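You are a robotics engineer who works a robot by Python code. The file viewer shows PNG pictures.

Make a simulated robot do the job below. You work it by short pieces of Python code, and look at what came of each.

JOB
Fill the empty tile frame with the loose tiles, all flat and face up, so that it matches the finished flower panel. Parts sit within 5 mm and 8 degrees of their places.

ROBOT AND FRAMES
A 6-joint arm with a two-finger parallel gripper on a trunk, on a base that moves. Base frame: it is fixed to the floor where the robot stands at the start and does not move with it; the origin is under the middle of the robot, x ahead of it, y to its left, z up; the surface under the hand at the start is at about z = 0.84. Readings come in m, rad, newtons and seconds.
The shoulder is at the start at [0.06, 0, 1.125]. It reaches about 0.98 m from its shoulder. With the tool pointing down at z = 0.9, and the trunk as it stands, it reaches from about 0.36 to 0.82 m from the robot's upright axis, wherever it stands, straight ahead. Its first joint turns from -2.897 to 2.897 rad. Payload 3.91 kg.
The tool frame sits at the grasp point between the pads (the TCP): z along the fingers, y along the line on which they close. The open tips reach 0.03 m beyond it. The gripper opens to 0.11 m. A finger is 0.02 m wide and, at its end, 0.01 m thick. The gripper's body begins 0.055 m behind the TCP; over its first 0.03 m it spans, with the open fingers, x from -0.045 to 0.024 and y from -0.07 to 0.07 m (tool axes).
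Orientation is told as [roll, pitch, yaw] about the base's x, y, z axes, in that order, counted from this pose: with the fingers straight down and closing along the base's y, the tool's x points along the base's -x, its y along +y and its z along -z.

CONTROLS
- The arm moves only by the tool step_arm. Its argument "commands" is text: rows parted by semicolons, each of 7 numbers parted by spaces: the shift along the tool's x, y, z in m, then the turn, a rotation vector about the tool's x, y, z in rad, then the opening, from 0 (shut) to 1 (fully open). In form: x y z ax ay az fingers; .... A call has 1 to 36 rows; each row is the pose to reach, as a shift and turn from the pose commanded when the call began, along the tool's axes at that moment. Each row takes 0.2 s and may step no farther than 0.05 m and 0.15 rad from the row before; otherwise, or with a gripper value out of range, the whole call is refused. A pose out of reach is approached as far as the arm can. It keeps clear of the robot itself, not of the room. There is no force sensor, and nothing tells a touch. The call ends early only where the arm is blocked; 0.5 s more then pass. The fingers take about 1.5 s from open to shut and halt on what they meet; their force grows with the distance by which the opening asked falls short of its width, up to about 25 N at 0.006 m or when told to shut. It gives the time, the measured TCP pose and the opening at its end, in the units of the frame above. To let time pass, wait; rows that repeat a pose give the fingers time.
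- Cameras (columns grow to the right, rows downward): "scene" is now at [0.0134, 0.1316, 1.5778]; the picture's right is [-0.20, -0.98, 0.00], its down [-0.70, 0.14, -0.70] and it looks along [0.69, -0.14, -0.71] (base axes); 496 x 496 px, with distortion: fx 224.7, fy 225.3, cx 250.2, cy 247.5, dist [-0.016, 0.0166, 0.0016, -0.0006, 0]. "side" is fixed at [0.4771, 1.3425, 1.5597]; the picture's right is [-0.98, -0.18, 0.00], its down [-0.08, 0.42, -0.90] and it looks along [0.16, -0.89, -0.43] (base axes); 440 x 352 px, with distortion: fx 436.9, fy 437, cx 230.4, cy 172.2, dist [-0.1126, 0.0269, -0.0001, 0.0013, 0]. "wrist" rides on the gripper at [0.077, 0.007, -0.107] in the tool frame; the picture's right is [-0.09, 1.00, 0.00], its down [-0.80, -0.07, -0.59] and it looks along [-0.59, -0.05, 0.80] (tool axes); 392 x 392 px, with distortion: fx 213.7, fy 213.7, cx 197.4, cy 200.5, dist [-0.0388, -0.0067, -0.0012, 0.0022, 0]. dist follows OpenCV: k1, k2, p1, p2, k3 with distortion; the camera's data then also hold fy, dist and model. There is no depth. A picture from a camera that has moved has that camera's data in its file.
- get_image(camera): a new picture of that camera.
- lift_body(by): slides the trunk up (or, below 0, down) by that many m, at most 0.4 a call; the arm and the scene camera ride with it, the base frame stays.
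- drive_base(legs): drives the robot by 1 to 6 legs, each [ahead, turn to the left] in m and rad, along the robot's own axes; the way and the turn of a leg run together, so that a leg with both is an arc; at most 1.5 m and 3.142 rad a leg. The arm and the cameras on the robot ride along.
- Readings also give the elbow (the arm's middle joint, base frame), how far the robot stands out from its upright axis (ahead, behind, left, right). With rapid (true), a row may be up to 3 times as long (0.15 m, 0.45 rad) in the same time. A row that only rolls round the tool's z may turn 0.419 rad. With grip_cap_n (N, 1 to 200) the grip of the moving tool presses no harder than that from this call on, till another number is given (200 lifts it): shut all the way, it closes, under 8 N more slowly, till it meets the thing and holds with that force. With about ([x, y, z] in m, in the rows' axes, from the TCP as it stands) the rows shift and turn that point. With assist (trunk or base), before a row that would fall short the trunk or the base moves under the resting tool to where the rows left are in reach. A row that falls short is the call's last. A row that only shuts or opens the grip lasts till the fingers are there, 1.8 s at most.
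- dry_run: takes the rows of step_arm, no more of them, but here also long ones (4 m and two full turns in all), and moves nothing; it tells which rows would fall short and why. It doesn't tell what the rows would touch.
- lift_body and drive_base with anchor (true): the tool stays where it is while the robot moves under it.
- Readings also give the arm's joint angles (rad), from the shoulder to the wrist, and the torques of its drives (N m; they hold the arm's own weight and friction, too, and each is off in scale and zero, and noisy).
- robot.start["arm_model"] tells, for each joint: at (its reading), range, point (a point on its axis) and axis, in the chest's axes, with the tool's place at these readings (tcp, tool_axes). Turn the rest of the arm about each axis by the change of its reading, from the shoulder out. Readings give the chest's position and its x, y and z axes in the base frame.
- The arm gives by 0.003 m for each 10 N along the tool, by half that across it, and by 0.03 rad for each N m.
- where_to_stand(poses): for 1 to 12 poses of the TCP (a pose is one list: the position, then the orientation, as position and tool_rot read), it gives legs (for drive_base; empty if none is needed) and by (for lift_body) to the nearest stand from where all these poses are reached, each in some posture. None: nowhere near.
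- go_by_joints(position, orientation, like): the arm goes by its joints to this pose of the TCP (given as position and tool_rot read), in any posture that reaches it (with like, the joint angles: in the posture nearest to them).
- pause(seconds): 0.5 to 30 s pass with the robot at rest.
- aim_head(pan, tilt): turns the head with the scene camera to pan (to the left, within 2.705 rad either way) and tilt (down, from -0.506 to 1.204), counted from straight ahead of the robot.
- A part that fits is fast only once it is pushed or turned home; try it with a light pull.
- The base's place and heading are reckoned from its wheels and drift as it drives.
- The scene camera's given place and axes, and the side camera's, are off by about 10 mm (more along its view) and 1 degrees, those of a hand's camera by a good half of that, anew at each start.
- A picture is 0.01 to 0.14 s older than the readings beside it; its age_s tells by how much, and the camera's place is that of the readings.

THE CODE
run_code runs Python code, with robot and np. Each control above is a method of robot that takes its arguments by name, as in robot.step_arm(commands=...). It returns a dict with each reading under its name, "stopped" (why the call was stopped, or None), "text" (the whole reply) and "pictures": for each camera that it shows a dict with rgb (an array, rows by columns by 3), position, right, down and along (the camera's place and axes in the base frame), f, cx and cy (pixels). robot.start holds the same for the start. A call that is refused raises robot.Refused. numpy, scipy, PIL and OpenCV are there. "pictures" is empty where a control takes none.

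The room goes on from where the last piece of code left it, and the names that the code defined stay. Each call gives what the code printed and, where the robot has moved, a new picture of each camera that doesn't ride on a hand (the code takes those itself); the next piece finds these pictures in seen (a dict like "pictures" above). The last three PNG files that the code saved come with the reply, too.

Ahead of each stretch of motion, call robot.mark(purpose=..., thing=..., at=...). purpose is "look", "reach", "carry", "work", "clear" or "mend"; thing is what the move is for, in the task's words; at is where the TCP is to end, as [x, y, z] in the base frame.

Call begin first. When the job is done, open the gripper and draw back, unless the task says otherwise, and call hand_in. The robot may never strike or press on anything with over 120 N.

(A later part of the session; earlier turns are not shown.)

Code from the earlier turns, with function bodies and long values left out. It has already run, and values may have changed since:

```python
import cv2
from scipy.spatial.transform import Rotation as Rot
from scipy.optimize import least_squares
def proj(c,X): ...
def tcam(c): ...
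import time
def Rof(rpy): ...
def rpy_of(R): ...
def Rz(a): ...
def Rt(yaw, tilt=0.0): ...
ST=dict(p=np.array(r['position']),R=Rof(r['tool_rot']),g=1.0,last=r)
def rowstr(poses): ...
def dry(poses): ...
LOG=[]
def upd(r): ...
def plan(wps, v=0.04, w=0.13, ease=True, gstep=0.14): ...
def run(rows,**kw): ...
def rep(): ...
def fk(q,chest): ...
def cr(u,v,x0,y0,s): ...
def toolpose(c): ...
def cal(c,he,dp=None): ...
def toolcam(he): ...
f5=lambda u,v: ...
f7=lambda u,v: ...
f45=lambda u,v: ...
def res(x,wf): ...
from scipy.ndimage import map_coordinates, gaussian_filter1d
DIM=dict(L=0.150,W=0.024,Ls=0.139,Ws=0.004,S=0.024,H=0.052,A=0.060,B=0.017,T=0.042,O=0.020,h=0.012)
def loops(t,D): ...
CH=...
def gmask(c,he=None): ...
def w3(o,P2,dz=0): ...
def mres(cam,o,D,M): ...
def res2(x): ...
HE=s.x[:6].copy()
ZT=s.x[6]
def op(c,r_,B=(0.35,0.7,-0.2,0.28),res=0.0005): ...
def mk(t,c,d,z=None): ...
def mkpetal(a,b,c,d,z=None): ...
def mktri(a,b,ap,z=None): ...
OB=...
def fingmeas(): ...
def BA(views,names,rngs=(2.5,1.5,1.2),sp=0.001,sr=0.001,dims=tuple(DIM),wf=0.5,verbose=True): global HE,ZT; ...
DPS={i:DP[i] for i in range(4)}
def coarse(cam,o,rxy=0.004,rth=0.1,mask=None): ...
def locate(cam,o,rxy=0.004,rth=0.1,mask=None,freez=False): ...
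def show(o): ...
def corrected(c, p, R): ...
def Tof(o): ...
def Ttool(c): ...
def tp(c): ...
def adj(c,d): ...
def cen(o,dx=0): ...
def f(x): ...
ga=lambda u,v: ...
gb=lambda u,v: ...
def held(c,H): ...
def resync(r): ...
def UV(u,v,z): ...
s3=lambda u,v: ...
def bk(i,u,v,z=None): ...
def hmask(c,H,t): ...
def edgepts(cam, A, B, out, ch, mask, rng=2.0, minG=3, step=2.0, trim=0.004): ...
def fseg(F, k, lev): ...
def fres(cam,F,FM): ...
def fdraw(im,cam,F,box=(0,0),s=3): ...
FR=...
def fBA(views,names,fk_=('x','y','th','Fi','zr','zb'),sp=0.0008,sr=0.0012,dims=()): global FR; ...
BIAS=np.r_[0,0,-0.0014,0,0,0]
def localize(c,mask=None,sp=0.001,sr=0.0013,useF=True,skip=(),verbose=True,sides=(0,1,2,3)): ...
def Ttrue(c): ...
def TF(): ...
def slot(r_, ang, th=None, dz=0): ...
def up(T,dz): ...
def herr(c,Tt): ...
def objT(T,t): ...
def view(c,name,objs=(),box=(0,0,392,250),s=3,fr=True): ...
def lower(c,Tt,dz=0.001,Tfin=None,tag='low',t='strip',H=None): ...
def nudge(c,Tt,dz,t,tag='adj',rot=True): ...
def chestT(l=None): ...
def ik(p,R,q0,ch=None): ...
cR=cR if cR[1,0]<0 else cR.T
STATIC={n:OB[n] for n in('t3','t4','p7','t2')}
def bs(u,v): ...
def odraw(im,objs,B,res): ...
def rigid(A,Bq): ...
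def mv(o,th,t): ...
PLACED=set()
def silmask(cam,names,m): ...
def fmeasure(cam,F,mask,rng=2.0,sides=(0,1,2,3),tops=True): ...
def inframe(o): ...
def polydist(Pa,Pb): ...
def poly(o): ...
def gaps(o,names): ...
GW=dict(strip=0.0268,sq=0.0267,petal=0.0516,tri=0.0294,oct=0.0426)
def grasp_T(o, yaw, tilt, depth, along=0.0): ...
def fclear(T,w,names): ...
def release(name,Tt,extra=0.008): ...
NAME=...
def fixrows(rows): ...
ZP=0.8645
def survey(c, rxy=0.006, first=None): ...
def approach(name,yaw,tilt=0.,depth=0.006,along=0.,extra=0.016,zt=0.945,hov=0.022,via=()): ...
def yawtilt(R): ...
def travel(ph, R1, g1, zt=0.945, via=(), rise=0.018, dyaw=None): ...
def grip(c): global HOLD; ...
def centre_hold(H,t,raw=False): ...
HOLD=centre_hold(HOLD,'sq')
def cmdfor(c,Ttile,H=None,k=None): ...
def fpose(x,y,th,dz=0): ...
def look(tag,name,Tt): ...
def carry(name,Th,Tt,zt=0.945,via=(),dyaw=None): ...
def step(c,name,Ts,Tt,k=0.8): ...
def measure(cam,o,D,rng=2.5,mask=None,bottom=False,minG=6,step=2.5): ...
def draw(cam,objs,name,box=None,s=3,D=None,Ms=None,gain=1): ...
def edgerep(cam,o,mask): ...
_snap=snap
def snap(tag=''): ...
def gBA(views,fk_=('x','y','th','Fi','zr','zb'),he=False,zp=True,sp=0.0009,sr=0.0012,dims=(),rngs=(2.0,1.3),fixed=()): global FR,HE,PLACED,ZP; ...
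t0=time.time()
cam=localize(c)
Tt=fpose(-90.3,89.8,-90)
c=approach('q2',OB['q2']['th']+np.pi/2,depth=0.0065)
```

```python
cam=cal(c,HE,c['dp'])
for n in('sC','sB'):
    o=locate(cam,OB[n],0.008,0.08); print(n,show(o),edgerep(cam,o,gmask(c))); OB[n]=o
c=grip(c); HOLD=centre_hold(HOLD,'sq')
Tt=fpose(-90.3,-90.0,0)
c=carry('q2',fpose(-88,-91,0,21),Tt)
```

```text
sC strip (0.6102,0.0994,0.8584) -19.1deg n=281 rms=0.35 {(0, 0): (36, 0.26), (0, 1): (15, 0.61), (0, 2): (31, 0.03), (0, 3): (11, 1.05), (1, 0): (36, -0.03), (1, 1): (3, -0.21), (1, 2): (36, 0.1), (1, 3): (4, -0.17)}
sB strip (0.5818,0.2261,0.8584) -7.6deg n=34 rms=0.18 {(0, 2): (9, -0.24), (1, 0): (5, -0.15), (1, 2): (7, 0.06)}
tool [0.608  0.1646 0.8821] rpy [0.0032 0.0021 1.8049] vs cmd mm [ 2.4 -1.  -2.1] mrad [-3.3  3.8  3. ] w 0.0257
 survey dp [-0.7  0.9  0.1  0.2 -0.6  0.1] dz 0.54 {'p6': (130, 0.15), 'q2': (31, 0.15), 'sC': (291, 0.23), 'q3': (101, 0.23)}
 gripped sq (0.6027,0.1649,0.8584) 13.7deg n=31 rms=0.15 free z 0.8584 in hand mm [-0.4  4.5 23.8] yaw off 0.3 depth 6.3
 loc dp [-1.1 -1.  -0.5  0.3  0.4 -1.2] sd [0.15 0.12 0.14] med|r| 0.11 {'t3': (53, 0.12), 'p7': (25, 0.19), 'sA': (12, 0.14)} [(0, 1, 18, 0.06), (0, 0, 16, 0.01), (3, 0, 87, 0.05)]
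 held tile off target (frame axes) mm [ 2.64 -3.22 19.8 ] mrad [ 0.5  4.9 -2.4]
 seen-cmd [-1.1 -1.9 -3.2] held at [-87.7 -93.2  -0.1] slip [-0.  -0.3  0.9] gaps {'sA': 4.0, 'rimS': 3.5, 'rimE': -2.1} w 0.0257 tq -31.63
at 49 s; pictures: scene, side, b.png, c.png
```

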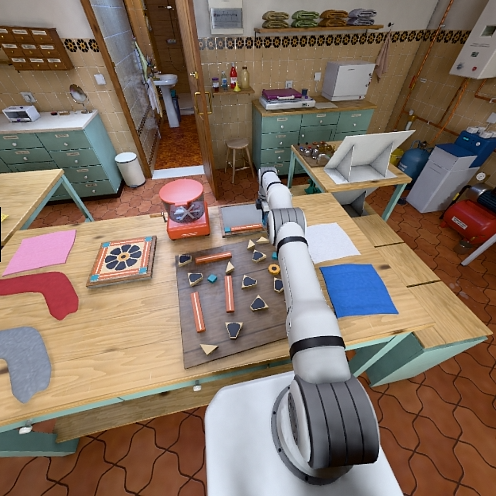

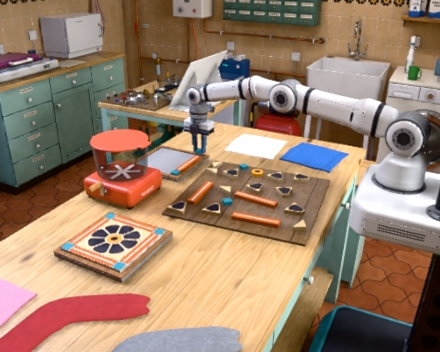

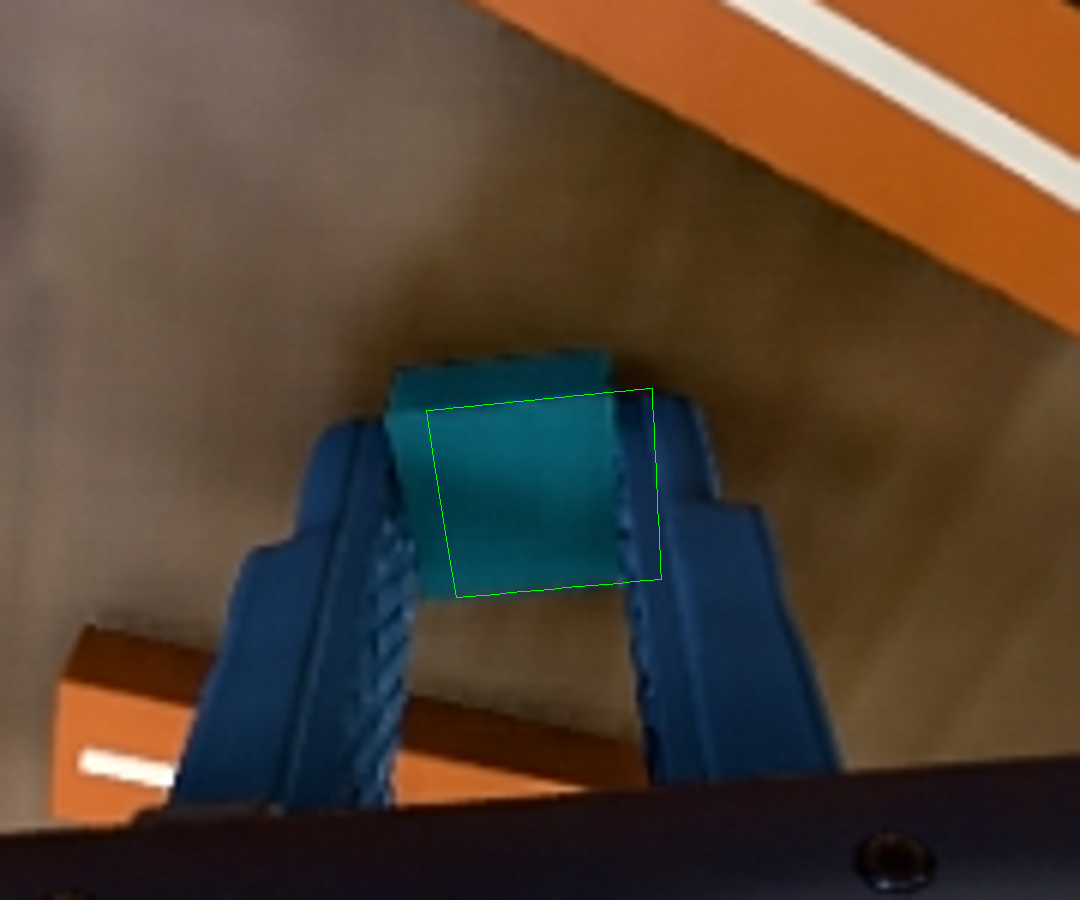

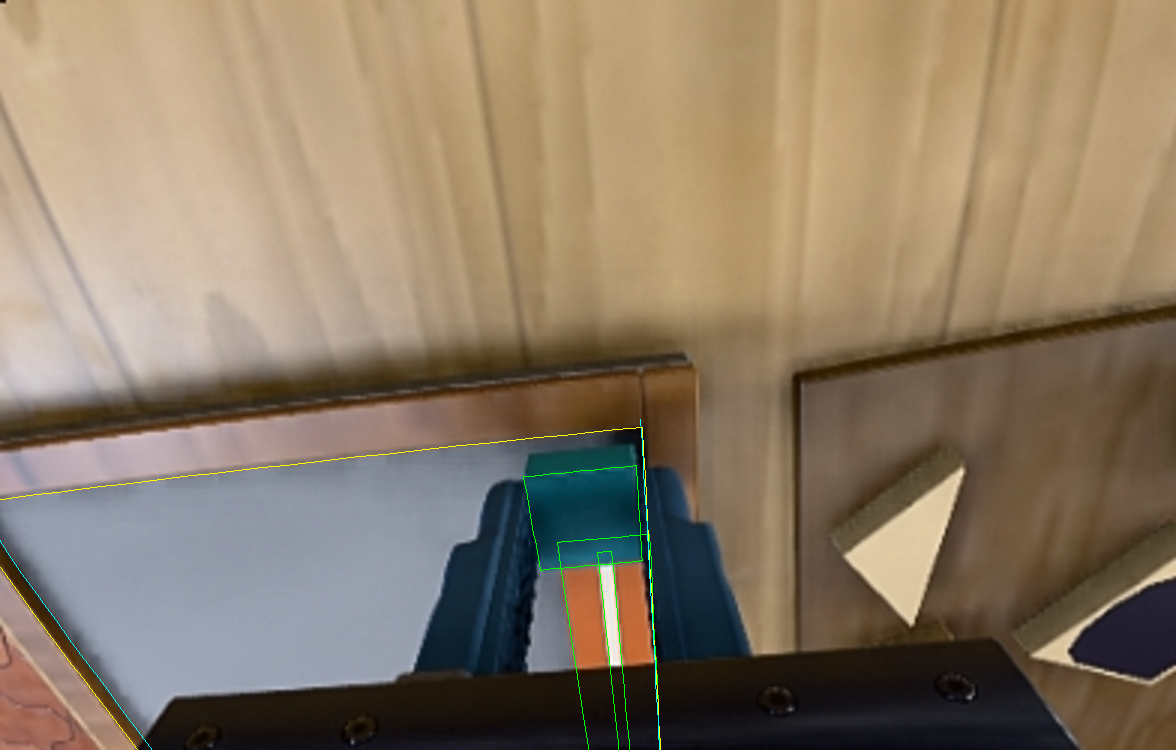

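```python
OB['sB']['x']=0.5925; OB['sB']['y']=0.2245
c=step(c,'q2',[fpose(-88.5,-91.5,0,17),fpose(-88.7,-91.2,0,12),fpose(-89,-90.3,0,8.5)],Tt,k=0.6)
```

```text
loc dp [ 0.4  0.5 -1.3  0.4 -0.5 -0.8] sd [0.14 0.12 0.14] med|r| 0.12 {'t3': (49, 0.12), 'p7': (22, 0.23), 'sA': (12, 0.18)} [(0, 1, 14, 0.05), (0, 0, 13, 0.01), (3, 0, 73, 0.05)]
 held tile off target (frame axes) mm [ 0.82 -1.35  8.97] mrad [-1.4 -3.9 -1.7]
 seen-cmd [-1.9 -1.8 -2.3] held at [-89.5 -91.4  -0.1] slip [-0.  -0.2  1.2] gaps {'sA': 2.2, 'rimS': 1.6, 'rimE': -0.2} w 0.0257 tq -31.21
at 50 s; pictures: scene, side, c.png
```

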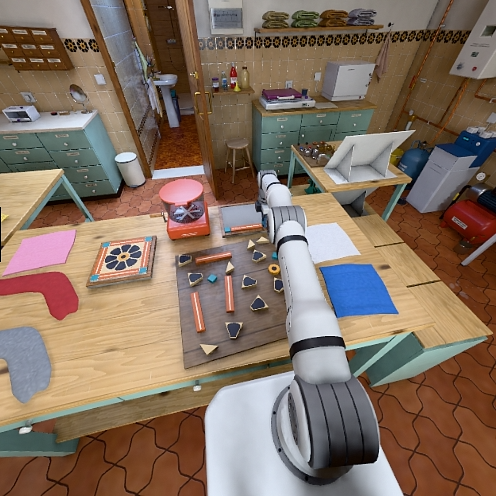

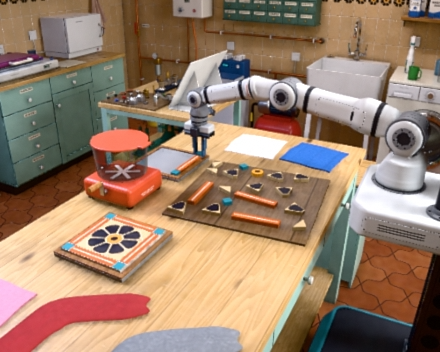

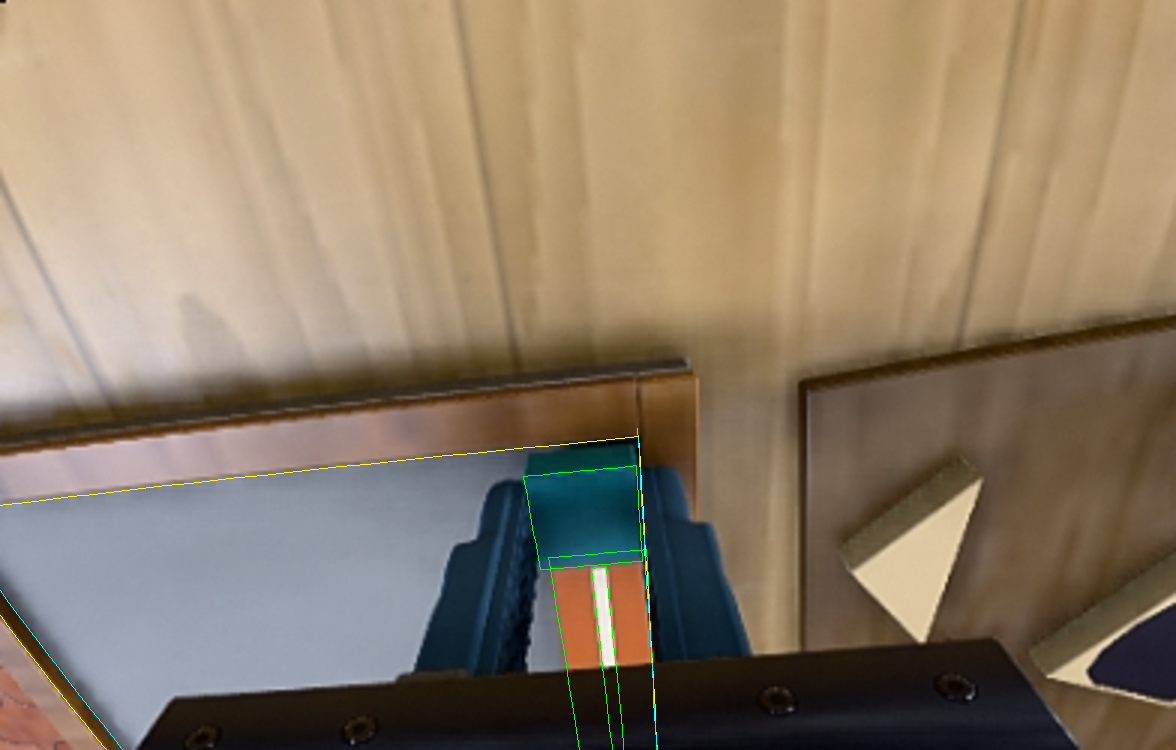

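```python
c=step(c,'q2',[fpose(-89.3,-89.2,0,8.5),fpose(-89.3,-89.2,0,5),fpose(-89.8,-89.4,0,1.5)],Tt,k=0.9)
```

```text
loc dp [ 0.3 -0.4 -0.8 -0.5 -1.2 -1. ] sd [0.13 0.12 0.14] med|r| 0.12 {'t3': (49, 0.13), 'p7': (21, 0.17), 'sA': (12, 0.21)} [(0, 1, 12, 0.06), (0, 0, 11, 0.09), (3, 0, 71, 0.03)]
 held tile off target (frame axes) mm [0.79 1.68 1.89] mrad [ 0.4  5.3 -1. ]
 seen-cmd [-1.1 -0.7 -1.8] held at [-89.5 -88.3  -0.1] slip [-0.  -0.1  0.8] gaps {'sA': -0.9, 'rimS': 1.6, 'rimE': 2.8} w 0.0257 tq -31.65
at 52 s; pictures: scene, side, c.png
```

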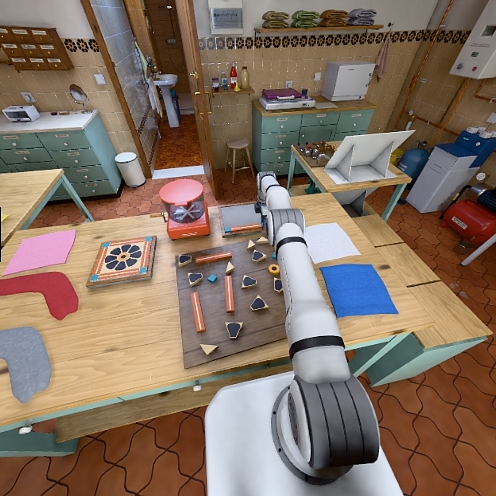

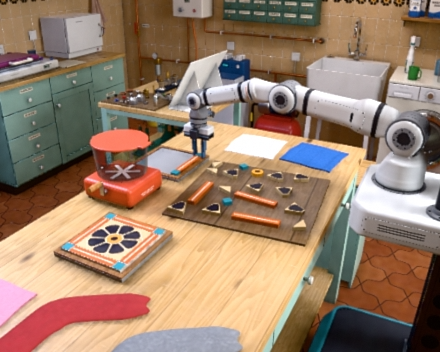

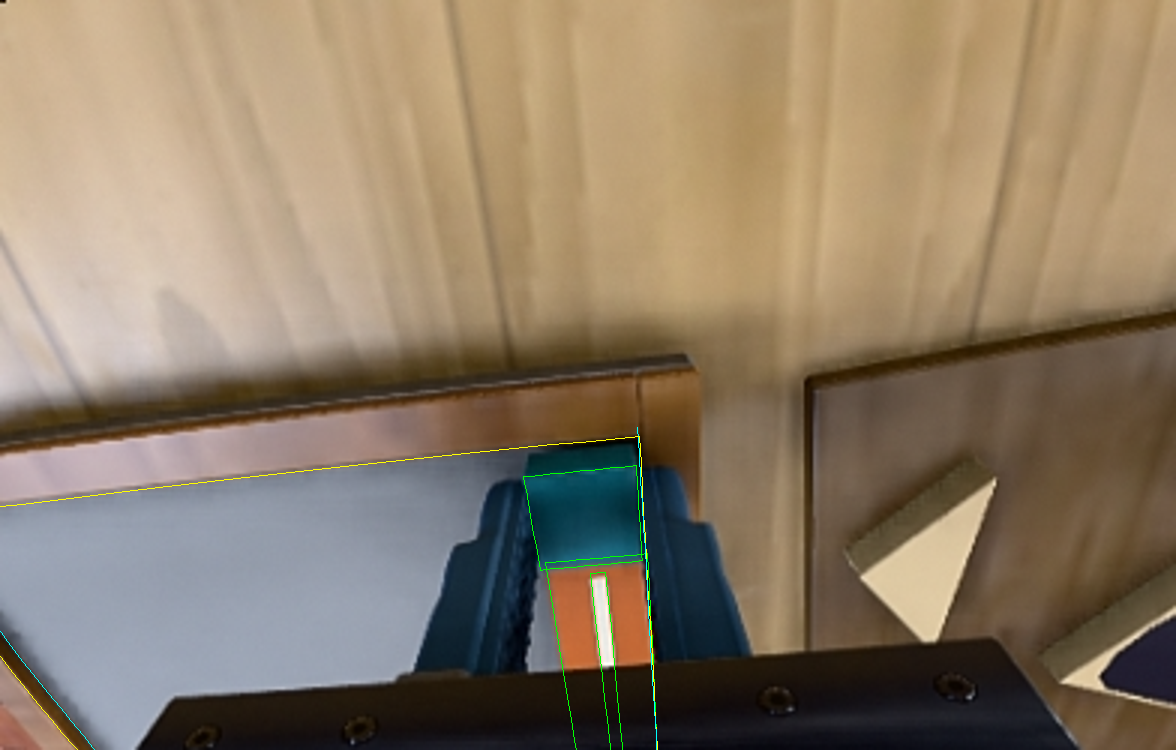

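```python
def release(name,Tt,extra=0.008,c=None,Tmv=None,skip=()):
    t=OB[name]['t']; g=(GW[t]+extra)/0.11; rows=[]
    robot.mark(purpose='clear',thing=NAME[t],at=(ST['p']+[0,0,0.03]).round(4).tolist())
    p,R=ST['p'],ST['R']
    if Tmv is not None:
        Tn=Ttrue(c)@HOLD; p=p+(Tmv[:3,3]-Tn[:3,3]); rows=[(p,R,0.),(p,R,0.)]
    run(rows+[(p,R,g)]); c=snap('rel_'+name)
    o=objT(Tt,t); o['z']=ZP; STATIC[name]=o; PLACED.add(name); localize(c,skip=(name,)+tuple(skip))
    o=locate(cal(c,HE,c['dp']),o,0.003,0.04); OB[name]=o; STATIC[name]=o; c['vis']=list(STATIC)
    print(' released',name,show(o),'in frame',np.round(inframe(o),1),'target',np.round(inframe(objT(Tt,t)),1),'gaps',gaps(o,PLACED),'free z',round(locate(cal(c,HE,c['dp']),o,0,freez=True)['z'],4))
    view(c,'c.png',[STATIC[n] for n in PLACED],(70,60,310,240),5)
    return c
c=release('q2',Tt,c=c,Tmv=fpose(-90.2,-89.7,0,1.5))
o=locate(cal(c,HE,c['dp']),STATIC['sA'],0.002,0.0); print('sA',np.round(inframe(o),1),edgerep(cal(c,HE,c['dp']),o,gmask(c)))
o=mv(STATIC['sA'],0,Rz(FR['th'])[:2,:2]@[0,(inframe(o)[1]-inframe(STATIC['sA'])[1])/1000]); OB['sA']=STATIC['sA']=o; print(np.round(inframe(o),1))
# reach of the side strips' places
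for t_ in(0.34,0.38,0.42):
  for al in(0,-0.01):
    out=[]
    for y in(90,-90):
        o=objT(fpose(3,y,0),'strip'); T=grasp_T(o,o['th'],t_,0.0075,al); q,e=ik(T[:3,3],T[:3,:3],[0,1.2,0,0.6,0,1.6,0],(np.array(ST['last']['chest position']),cR))
        out.append((round(q[3],2),round(q[5],2),dry([(T[:3,3]+[0,0,.06],T[:3,:3],0),(T[:3,3]+[0,0,.02],T[:3,:3],0),(T[:3,3],T[:3,:3],0)])[:60]))
    print(t_,al,out)
```

```text
loc dp [-0.4  0.4 -0.4 -0.6 -0.2 -0.8] sd [0.13 0.13 0.14] med|r| 0.16 {'t3': (47, 0.2), 'p7': (21, 0.16), 'sA': (28, 0.35)} [(0, 1, 12, 0.04), (0, 0, 11, 0.05), (3, 0, 72, 0.03)]
 released q2 sq (0.8774,-0.1966,0.8637) -15.1deg n=80 rms=0.35 in frame [-89.7 -91.    0.2] target [-90.3 -90.    0. ] gaps {'sA': 1.7, 'rimS': 1.4, 'rimE': 0.2} free z 0.8653
sA [-90.7   0.1  89.9] {(0, 0): (4, 0.03), (0, 1): (12, -0.09), (0, 2): (4, 0.13), (1, 0): (4, 0.05), (1, 1): (3, 0.4), (1, 2): (3, -0.07)}
[-90.6   0.1  89.7]
0.34 0 [(np.float64(0.2), np.float64(1.06), 'would fall short: row 1, 2, 3 (row 1: the arm is stretched; '), (np.float64(0.2), np.float64(1.06), 'would fall short: row 1, 2, 3 (row 1: the arm is stretched; ')]
0.34 -0.01 [(np.float64(0.2), np.float64(1.08), 'every row is in reach'), (np.float64(0.3), np.float64(1.02), 'every row is in reach')]
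0.38 0 [(np.float64(0.2), np.float64(1.03), 'every row is in reach'), (np.float64(0.2), np.float64(1.03), 'every row is in reach')]
0.38 -0.01 [(np.float64(0.48), np.float64(0.88), 'every row is in reach'), (np.float64(0.5), np.float64(0.87), 'every row is in reach')]
0.42 0 [(np.float64(0.44), np.float64(0.86), 'every row is in reach'), (np.float64(0.46), np.float64(0.85), 'every row is in reach')]
0.42 -0.01 [(np.float64(0.6), np.float64(0.78), 'every row is in reach'), (np.float64(0.61), np.float64(0.77), 'every row is in reach')]
at 52 s; pictures: scene, side, c.png
```

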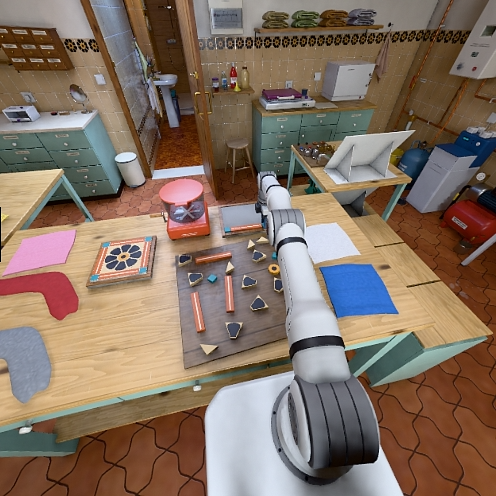

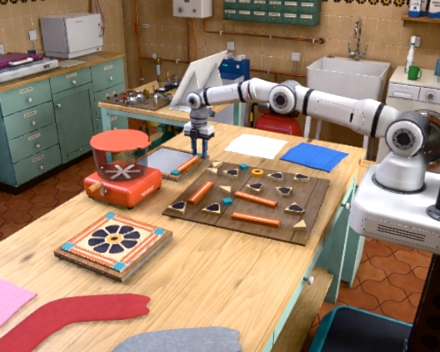

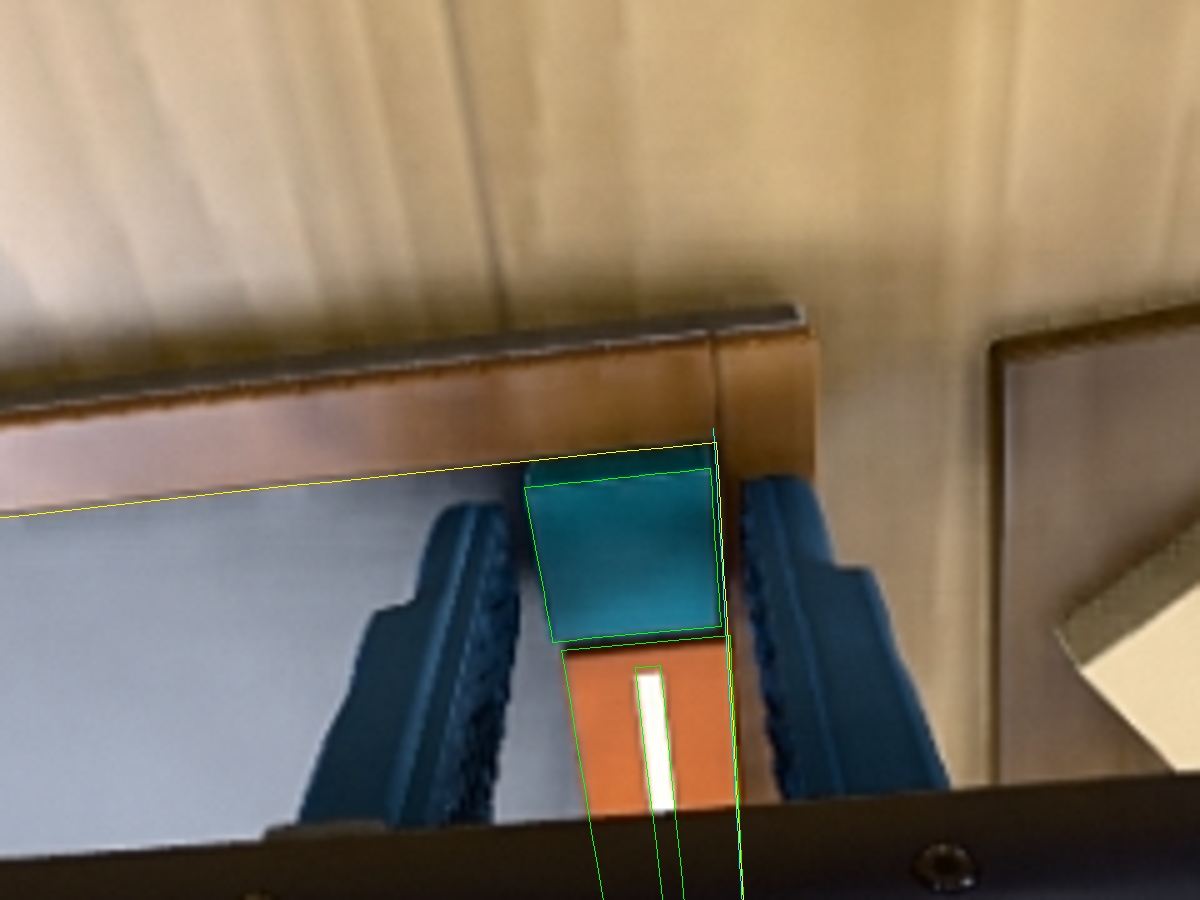

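```python
c=approach('sC',OB['sC']['th'],tilt=0.40,depth=0.0075,along=-0.008)
print(edgerep(cal(c,HE,c['dp']),OB['sC'],gmask(c)))
```

```text
finger room [(16.6, 'p5'), (55.2, 'q3')]
tool [0.5966 0.1043 0.9034] rpy [ 0.0032 -0.3974 -0.332 ] vs cmd mm [-0.4  0.3 -1.1] mrad [ 3.6  1.5 -0.7] w 0.0425
 survey dp [ 0.1 -0.1 -0.4 -0.   0.2  0.5] dz 0.15 {'p3': (117, 0.19), 'sC': (190, 0.17)}
 found strip (0.6130,0.0970,0.8584) -18.9deg n=190 rms=0.17 moved [ 1.6 -2.  -0. ]
{(0, 0): (22, 0.07), (0, 1): (18, -0.02), (0, 2): (22, 0.1), (0, 3): (9, -0.1), (1, 0): (21, 0.04), (1, 1): (3, -0.05), (1, 2): (21, 0.08), (1, 3): (2, -1.25)}
at 57 s; pictures: scene, side, a.png
```

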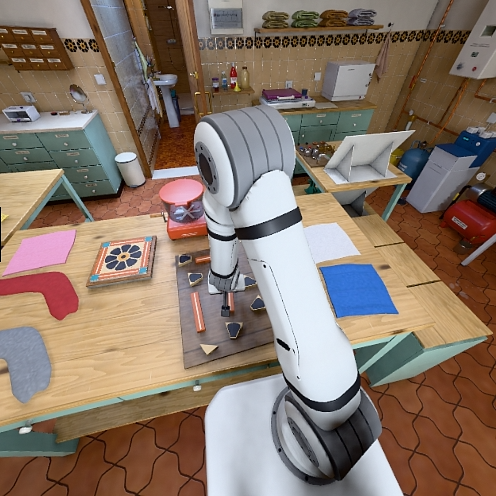

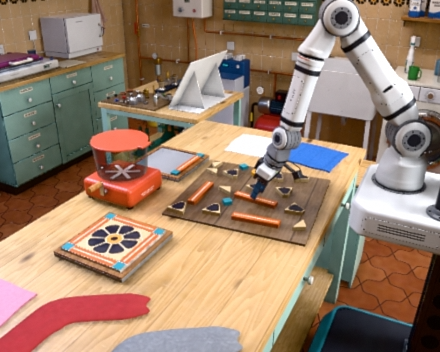

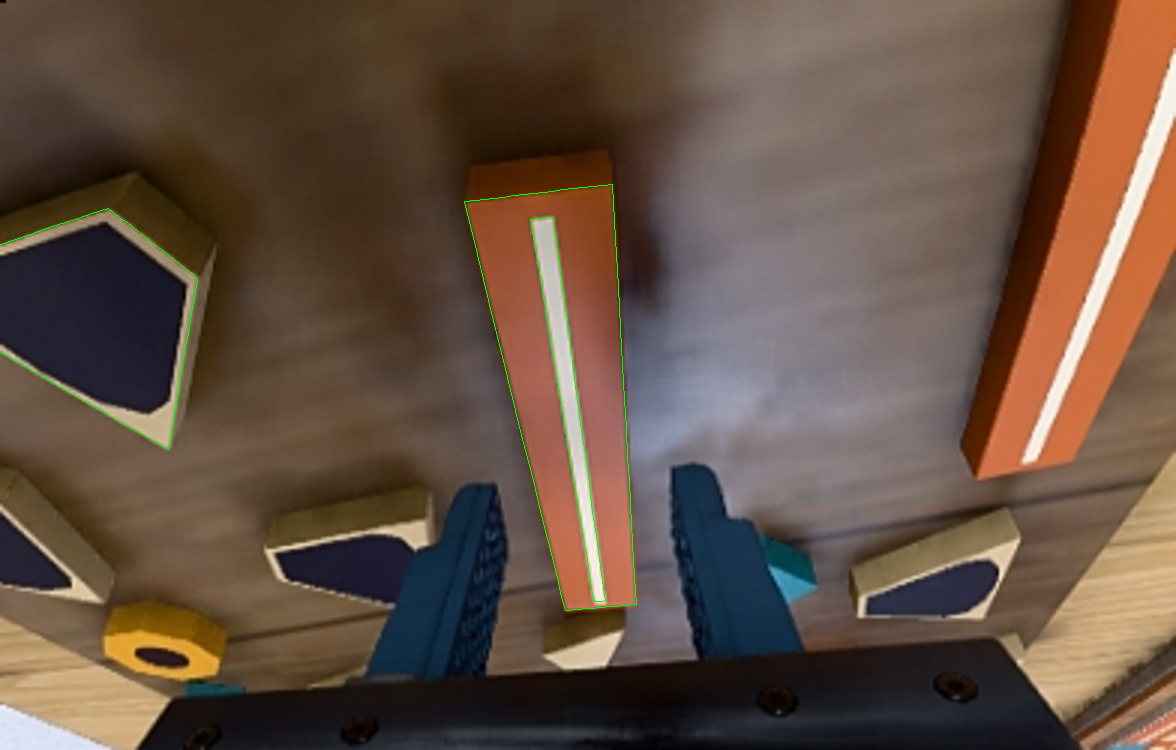

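```python
OB['sB']=locate(cal(c,HE,c['dp']),OB['sB'],0.008,0.05); print(show(OB['sB']))
c=grip(c); print(HOLD.round(4)); print(edgerep(cal(c,HE,c['dp']),OB['sC'],gmask(c))); view(c,'b.png',[OB['sC']],(110,20,290,240),5,fr=False)
```

```text
strip (0.5954,0.2236,0.8584) -7.5deg n=150 rms=0.33
tool [0.5973 0.1012 0.884 ] rpy [ 1.000e-04 -4.013e-01 -3.330e-01] vs cmd mm [-1.9 -0.6 -0.2] mrad [ 1.5 -0.4 -2.5] w 0.0264
 survey dp [ 0.7 -0.1 -1.3 -0.2 -0.3  0. ] dz -0.36 {'p3': (99, 0.27), 'sC': (149, 0.13), 'p5': (33, 0.25)}
 gripped strip (0.6129,0.0956,0.8584) -19.1deg n=149 rms=0.13 free z 0.8583 in hand mm [-5.  -0.3 28.5] yaw off 0.0 depth 7.3
[[-9.204e-01  1.000e-04 -3.910e-01 -5.000e-03]
 [ 1.000e-04  1.000e+00  1.000e-04 -3.000e-04]
 [ 3.910e-01  0.000e+00 -9.204e-01  2.850e-02]
 [ 0.000e+00  0.000e+00  0.000e+00  1.000e+00]]
{(0, 0): (12, 0.0), (0, 1): (20, -0.01), (0, 2): (16, 0.05), (1, 0): (20, 0.09), (1, 1): (4, 0.04), (1, 2): (20, 0.08)}
at 59 s; pictures: scene, side, b.png
```

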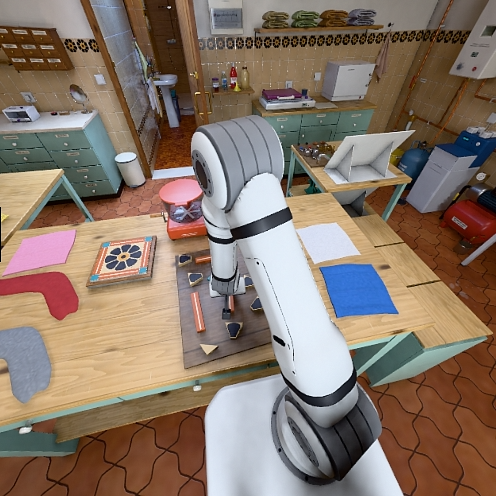

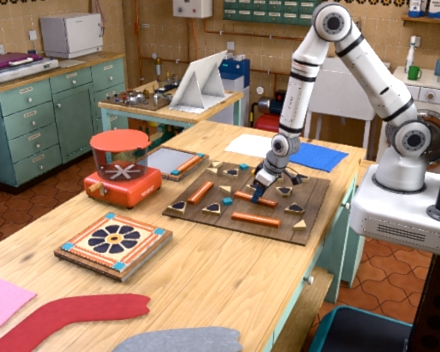

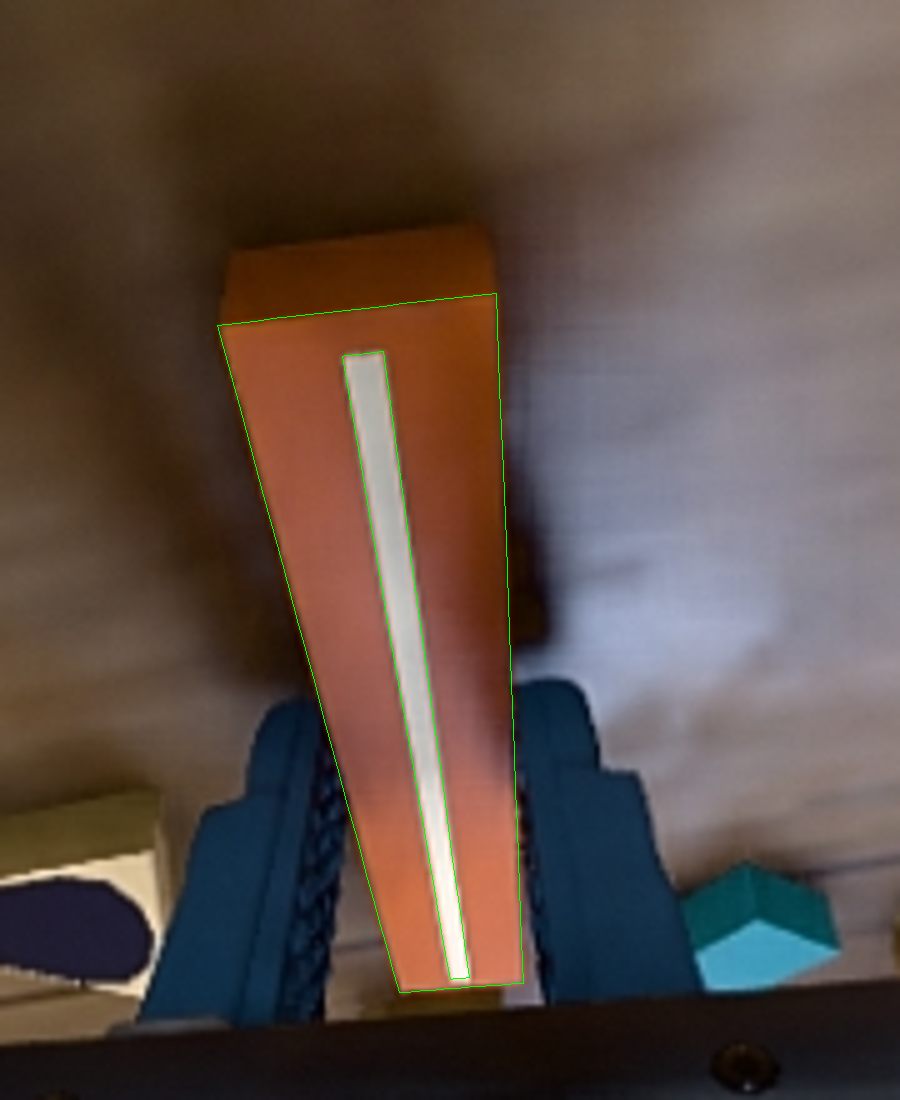

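```python
def inhand(c,t,H,dofs=(0,2,4),pr=(0.003,0.003,0.05)):
    # refit of the held tile in the hand: shifts along the tile's own axes and turns about them
    tc=toolcam(HE); tc['rgb']=c['rgb']; m=gmask(c); x=np.zeros(len(dofs))
    def Hx(x):
        d=np.zeros(6); d[list(dofs)]=x; E=np.eye(4); E[:3,3]=d[:3]; E[:3,:3]=Rot.from_rotvec(d[3:]).as_matrix(); return H@E
    def camT(x):
        Hi=np.linalg.inv(Hx(x)); d=dict(tc); d['position']=Hi[:3,:3]@tc['position']+Hi[:3,3]
        for k in('right','down','along'): d[k]=Hi[:3,:3]@tc[k]
        return d
    o=dict(t=t,x=0.,y=0.,z=0.,th=0.); r0=None
    for rg in(3,1.8,1.2):
        M=measure(camT(x),o,DIM,rg,m,step=1.5)
        if len(M)<6: return H,None
        if r0 is None: r0=np.median(np.abs(mres(camT(x),o,DIM,M)))
        s=least_squares(lambda x:np.r_[mres(camT(x),o,DIM,M),x/np.array(pr)*.5],x,loss='soft_l1',f_scale=0.3,x_scale=0.001); x=s.x
    print(' in hand: med|r| before',round(r0,2),'after',round(np.median(np.abs(s.fun)),2),'change',dict(zip(dofs,(x*1000).round(1))),'n',len(M))
    return Hx(x),x
Tt=fpose(0,-90.3,0)
c=carry('sC',fpose(3,-86.5,0,21),Tt)
inhand(c,'strip',HOLD);
```

```text
loc dp [-1.8  0.5 -1.7 -0.5  1.5 -1.1] sd [0.09 0.09 0.21] med|r| 0.16 {'sA': (91, 0.29), 'q2': (57, 0.13)} [(0, 1, 31, -0.07), (0, 0, 30, 0.06), (1, 1, 15, -0.23), (1, 0, 14, 0.11)]
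 held tile off target (frame axes) mm [ 0.88  2.52 21.5 ] mrad [-2.8  1.9 -1.6]
 seen-cmd [-3.3 -0.2 -1.5] held at [  0.9 -87.8  -0.1] slip [ 0.1  0.1 -0. ] gaps {'sA': 3.7, 'q2': 2.3, 'rimE': 3.2} w 0.0264 tq -32.93
 in hand: med|r| before 0.16 after 0.08 change {0: np.float64(0.4), 2: np.float64(-1.0), 4: np.float64(5.2)} n 116
at 62 s; pictures: scene, side, c.png
```

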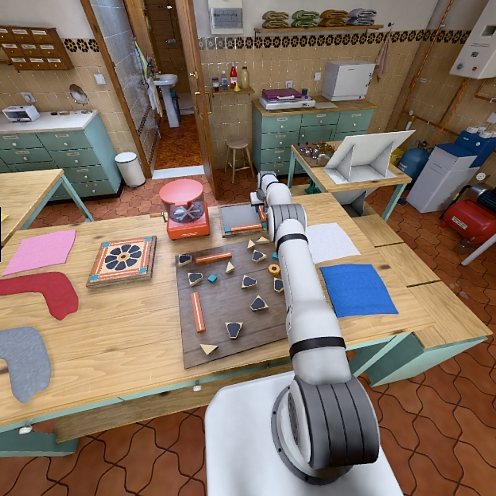

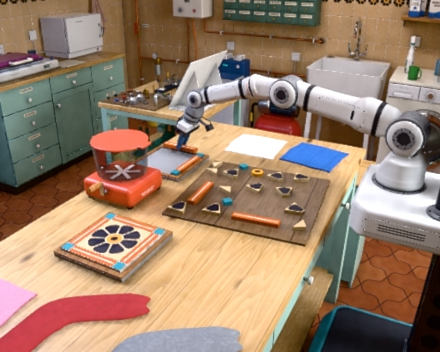

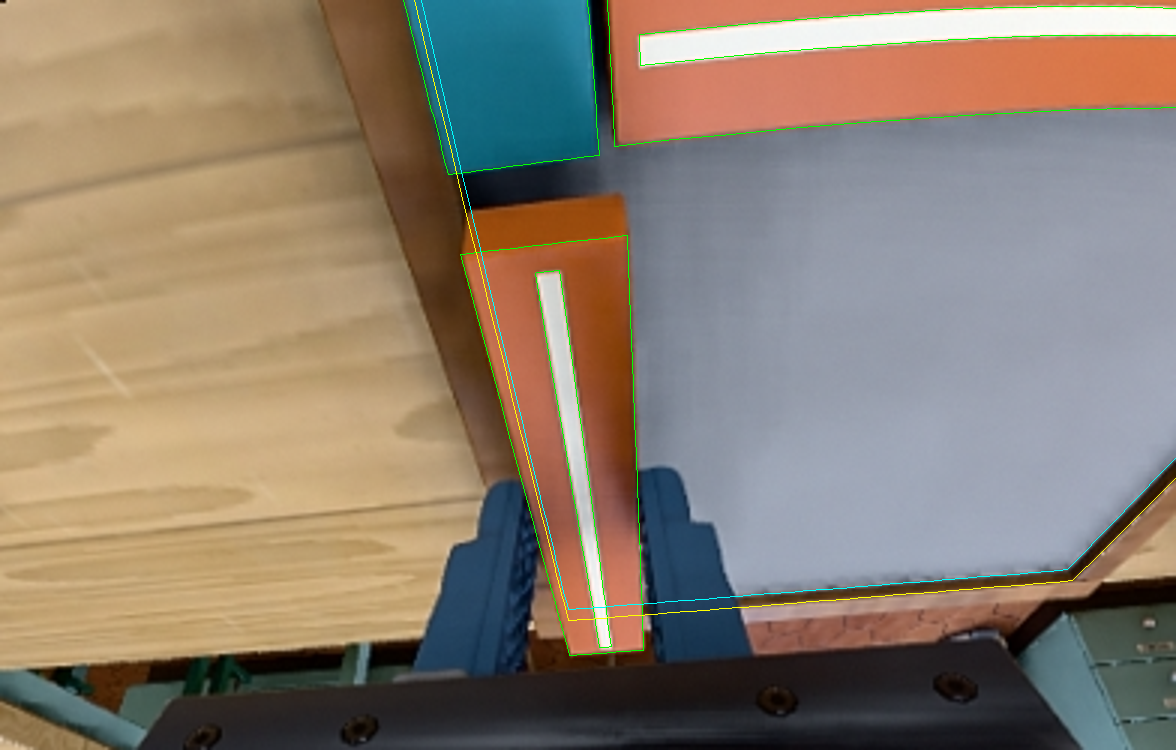

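```python
c=step(c,'sC',[fpose(1.5,-88,0,17),fpose(1.5,-88,0,10),fpose(1.2,-88.2,0,4),fpose(0.6,-89,0,2.3),fpose(0,-90,0,2.0)],Tt,k=0.65)
inhand(c,'strip',HOLD);
```

```text
loc dp [ 0.8  0.1 -2.  -0.9  1.1  0.4] sd [0.09 0.11 0.2 ] med|r| 0.16 {'sA': (26, 0.18), 'q2': (53, 0.11)} [(0, 1, 14, -0.61), (0, 0, 4, -0.63), (1, 1, 11, -0.21), (1, 0, 10, 0.17)]
 held tile off target (frame axes) mm [2.2  1.77 2.19] mrad [-3.5  2.8 -0.1]
 seen-cmd [ 0.1  0.9 -1.4] held at [  2.2 -88.5  -0. ] slip [-0.1  0.1 -0. ] gaps {'sA': 5.0, 'q2': 3.7, 'rimE': 2.6} w 0.0264 tq -32.43
 in hand: med|r| before 0.18 after 0.11 change {0: np.float64(0.1), 2: np.float64(-0.7), 4: np.float64(2.1)} n 149
at 63 s; pictures: scene, side, c.png
```

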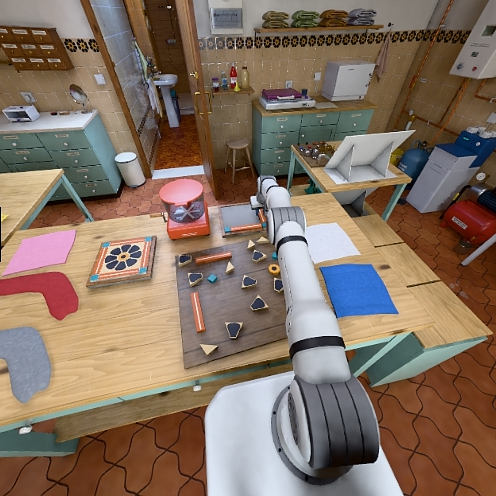

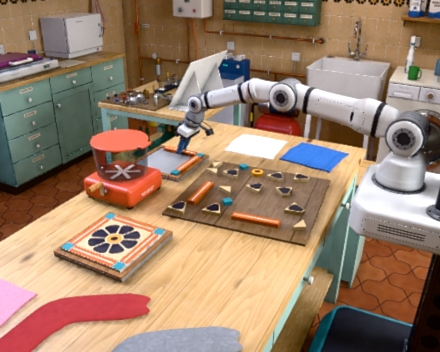

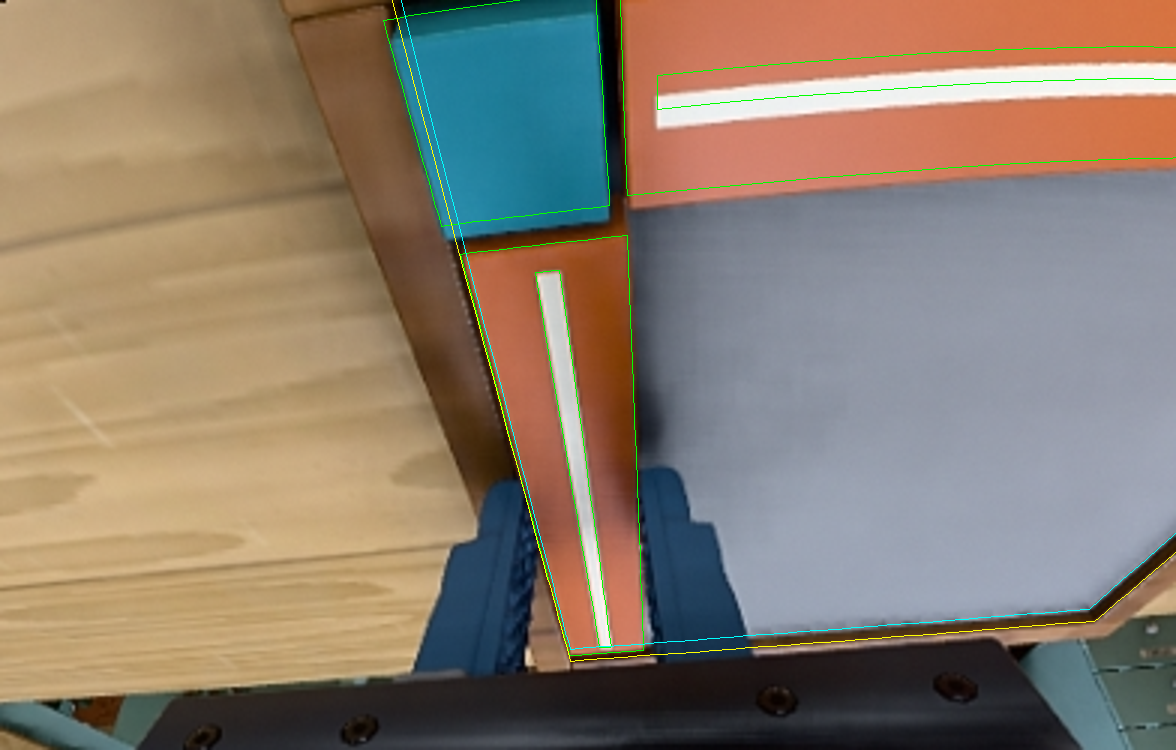

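```python
def coarse_dp(c,pr,mask,skip=(),rxy=0.004):
    cam=cal(c,HE,pr); img=cam['rgb'].astype(np.float32); items=[]; pt=toolpose(c)[0]
    for n,o in STATIC.items():
        if n in skip or np.hypot(o['x']-pt[0],o['y']-pt[1])>0.22: continue
        for li,lp in enumerate(loops(o['t'],DIM)):
            X=[];N=[]
            for e in range(len(lp)):
                a,b=lp[e],lp[(e+1)%len(lp)]; Ln=np.linalg.norm(b-a); k=int(np.clip(Ln/0.004,1,10)); P2=a+(b-a)*((np.arange(k)+.5)/k)[:,None]
                X.append(w3(o,P2)); N.append(w3(o,P2+np.array([b[1]-a[1],a[0]-b[0]])/Ln*1e-3))
            items.append((np.concatenate(X),np.concatenate(N),CH[o['t']][li],mask))
    fm=silmask(cam,[n for n in PLACED if n in STATIC],mask)
    for k in range(4):
        A,B,n=fseg(FR,k,0); A,B,n=fseg(FR,k,1 if (cam['position']-A)@n<0 else 0); X=A+(B-A)*np.linspace(.03,.97,24)[:,None]; items.append((X,X+n*1e-3,(-0.35,0.2,0.8),fm))
    g=np.arange(-rxy,rxy+1e-9,0.0004); D=np.array([[x,y,z] for x in g for y in g for z in(-0.001,0,0.001)]); sc_=np.zeros(len(D))
    for X,N,chv,m in items:
        uv=proj(cam,X); ok=(uv>8).all(1)&(uv<384).all(1)
        if not ok.any(): continue
        X,N,uv=X[ok],N[ok],uv[ok]; ok=m[uv[:,1].astype(int),uv[:,0].astype(int)]==0
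        if not ok.any(): continue
        X,N,uv=X[ok],N[ok],uv[ok]; nn=proj(cam,N)-uv; nn/=np.linalg.norm(nn,axis=1)[:,None]
        ch=cv2.GaussianBlur(img@np.array(chv,np.float32),(0,0),0.6); U=proj(cam,X[None]-D[:,None])
        G=map_coordinates(ch,[(U-nn)[...,1],(U-nn)[...,0]],order=1,mode='nearest')-map_coordinates(ch,[(U+nn)[...,1],(U+nn)[...,0]],order=1,mode='nearest')
        sc_+=(np.sign(G)*np.sqrt(np.abs(G))).sum(1)
    sc_-=((D/0.0015)**2).sum(1)*2.0
    return D[sc_.argmax()]
def localize(c,mask=None,sp=0.001,sr=0.0013,useF=True,skip=(),verbose=True,sides=(0,1,2,3),rxy=0.004):
    mask=c.get('mask',None) if mask is None else mask
    if mask is None: mask=gmask(c)
    pt,Rtl=toolpose(c); pr=BIAS+0.5*np.r_[c['p']-pt,Rot.from_matrix(c['R']@Rtl.T).as_rotvec()]; dp=pr.copy()
    dp[:3]+=coarse_dp(c,pr,mask,skip,rxy)
    for rg in(2.0,1.5,1.2):
        cam=cal(c,HE,dp); MM=[]
        for n,o in STATIC.items():
            if n in skip or np.hypot(o['x']-pt[0],o['y']-pt[1])>0.25: continue
            M=measure(cam,o,DIM,rg,mask,minG=7)
            if len(M)>3: MM.append((n,M))
        FM=fmeasure(cam,FR,mask,rg,sides) if useF else []
        def f(x,raw=False):
            cam=cal(c,HE,x); r_=np.concatenate([mres(cam,STATIC[n],DIM,M) for n,M in MM]+[fres(cam,FR,FM)])
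            if raw: return r_
            return np.r_[np.sign(r_)*np.sqrt(2*0.09*(np.sqrt(1+r_**2/0.09)-1)),(x[:3]-pr[:3])/sp*.6,(x[3:]-pr[3:])/sr*.6]
        s=least_squares(f,dp,x_scale=0.001,max_nfev=20); dp=s.x
    c['dp']=dp; cam=cal(c,HE,dp)
    if verbose:
        print(' loc dp',(dp*1000).round(1),'med|r|',np.median(np.abs(f(dp,True))).round(2) if len(f(dp,True)) else None,
          {n:(len(M),float(np.median(np.abs(mres(cam,STATIC[n],DIM,M))).round(2))) for n,M in MM},[(k,l,len(M),float(np.median(fres(cam,FR,[(k,l,M)])).round(2))) for k,l,M in FM])
    return cam
localize(c); herr(c,Tt); o=objT(Ttrue(c)@HOLD,'strip'); print(np.round(inframe(o),1),gaps(o,PLACED)); view(c,'a.png',[STATIC[n] for n in PLACED]+[o])
```

```text
loc dp [-1.5  0.7 -1.8 -0.9  0.9 -0.9] med|r| 0.23 {'sA': (109, 0.3), 'q2': (69, 0.13)} [(0, 1, 4, -0.05), (0, 0, 4, -0.11), (1, 1, 11, -0.29), (1, 0, 10, 0.03)]
 held tile off target (frame axes) mm [-0.07  1.69  2.45] mrad [-3.4  2.7 -1.4]
[ -0.1 -88.6  -0.1] {'sA': 2.7, 'q2': 1.4, 'rimE': 2.4}
at 63 s; pictures: a.png
```

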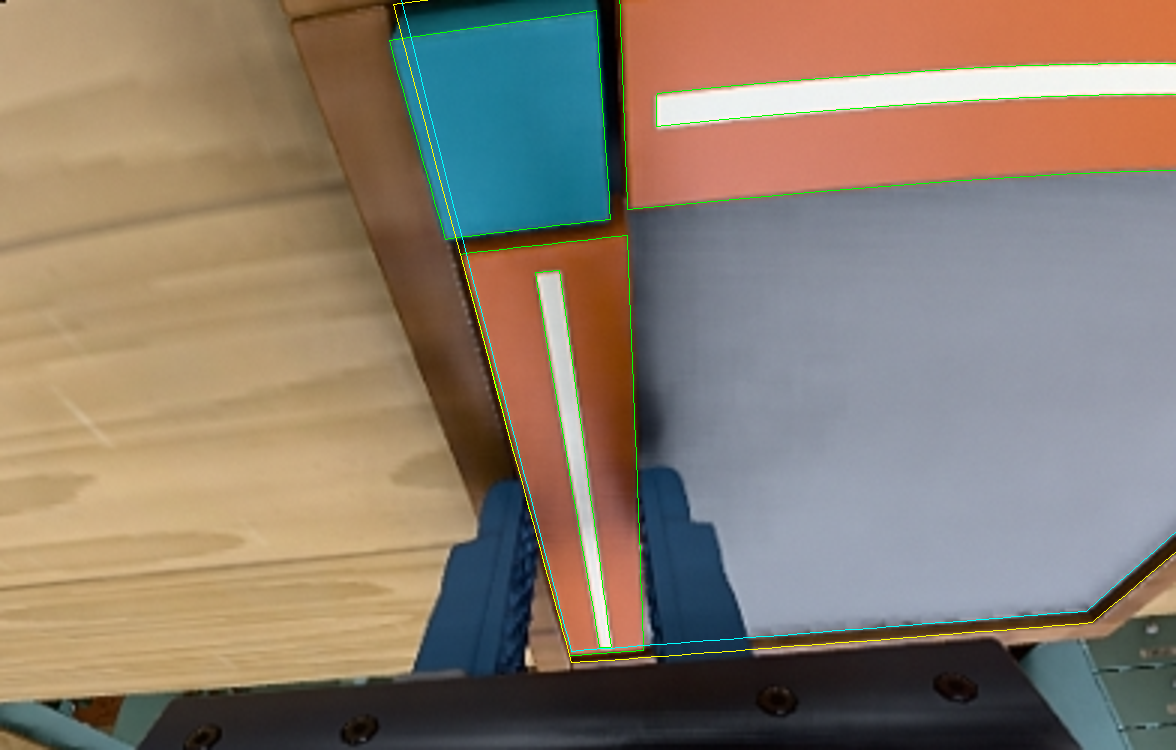

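```python
c=release('sC',Tt,c=c,Tmv=fpose(-0.1,-90.5,0,2.0))
view(c,'c.png',[STATIC[n] for n in PLACED])
c=approach('sB',OB['sB']['th'],tilt=0.40,depth=0.0075,along=-0.008)
print(edgerep(cal(c,HE,c['dp']),OB['sB'],gmask(c)))
```

```text
loc dp [-1.3  1.7 -2.3 -0.6  0.8  0.1] med|r| 0.21 {'sA': (110, 0.28), 'q2': (92, 0.2)} [(0, 1, 5, -0.03), (0, 0, 4, -0.1), (1, 1, 10, -0.21), (1, 0, 9, 0.1)]
 released sC strip (0.9629,-0.2201,0.8637) -15.5deg n=177 rms=0.22 in frame [ -1.  -91.1  -0.2] target [  0.  -90.3   0. ] gaps {'sA': 3.2, 'q2': 0.4, 'rimE': -0.3} free z 0.8633
 finger room [(77.8, 'p4'), (104.4, 'p6')]
tool [0.5776 0.2271 0.9049] rpy [-0.0021 -0.3961 -0.133 ] vs cmd mm [-2.7  1.6  0.4] mrad [-1.4  4.1 -2.4] w 0.0433
 survey dp [ 0.6  0.2 -1.3 -0.6 -1.4  0.8] dz -0.44 {'sB': (190, 0.24)}
 found strip (0.5955,0.2218,0.8584) -7.7deg n=190 rms=0.24 moved [ 0.1 -1.8 -0.2]
{(0, 0): (22, 0.06), (0, 1): (18, -0.04), (0, 2): (22, 0.14), (0, 3): (9, -0.38), (1, 0): (20, 0.12), (1, 1): (3, 0.03), (1, 2): (20, -0.03), (1, 3): (2, -1.21)}
at 68 s; pictures: scene, side, c.png, a.png
```

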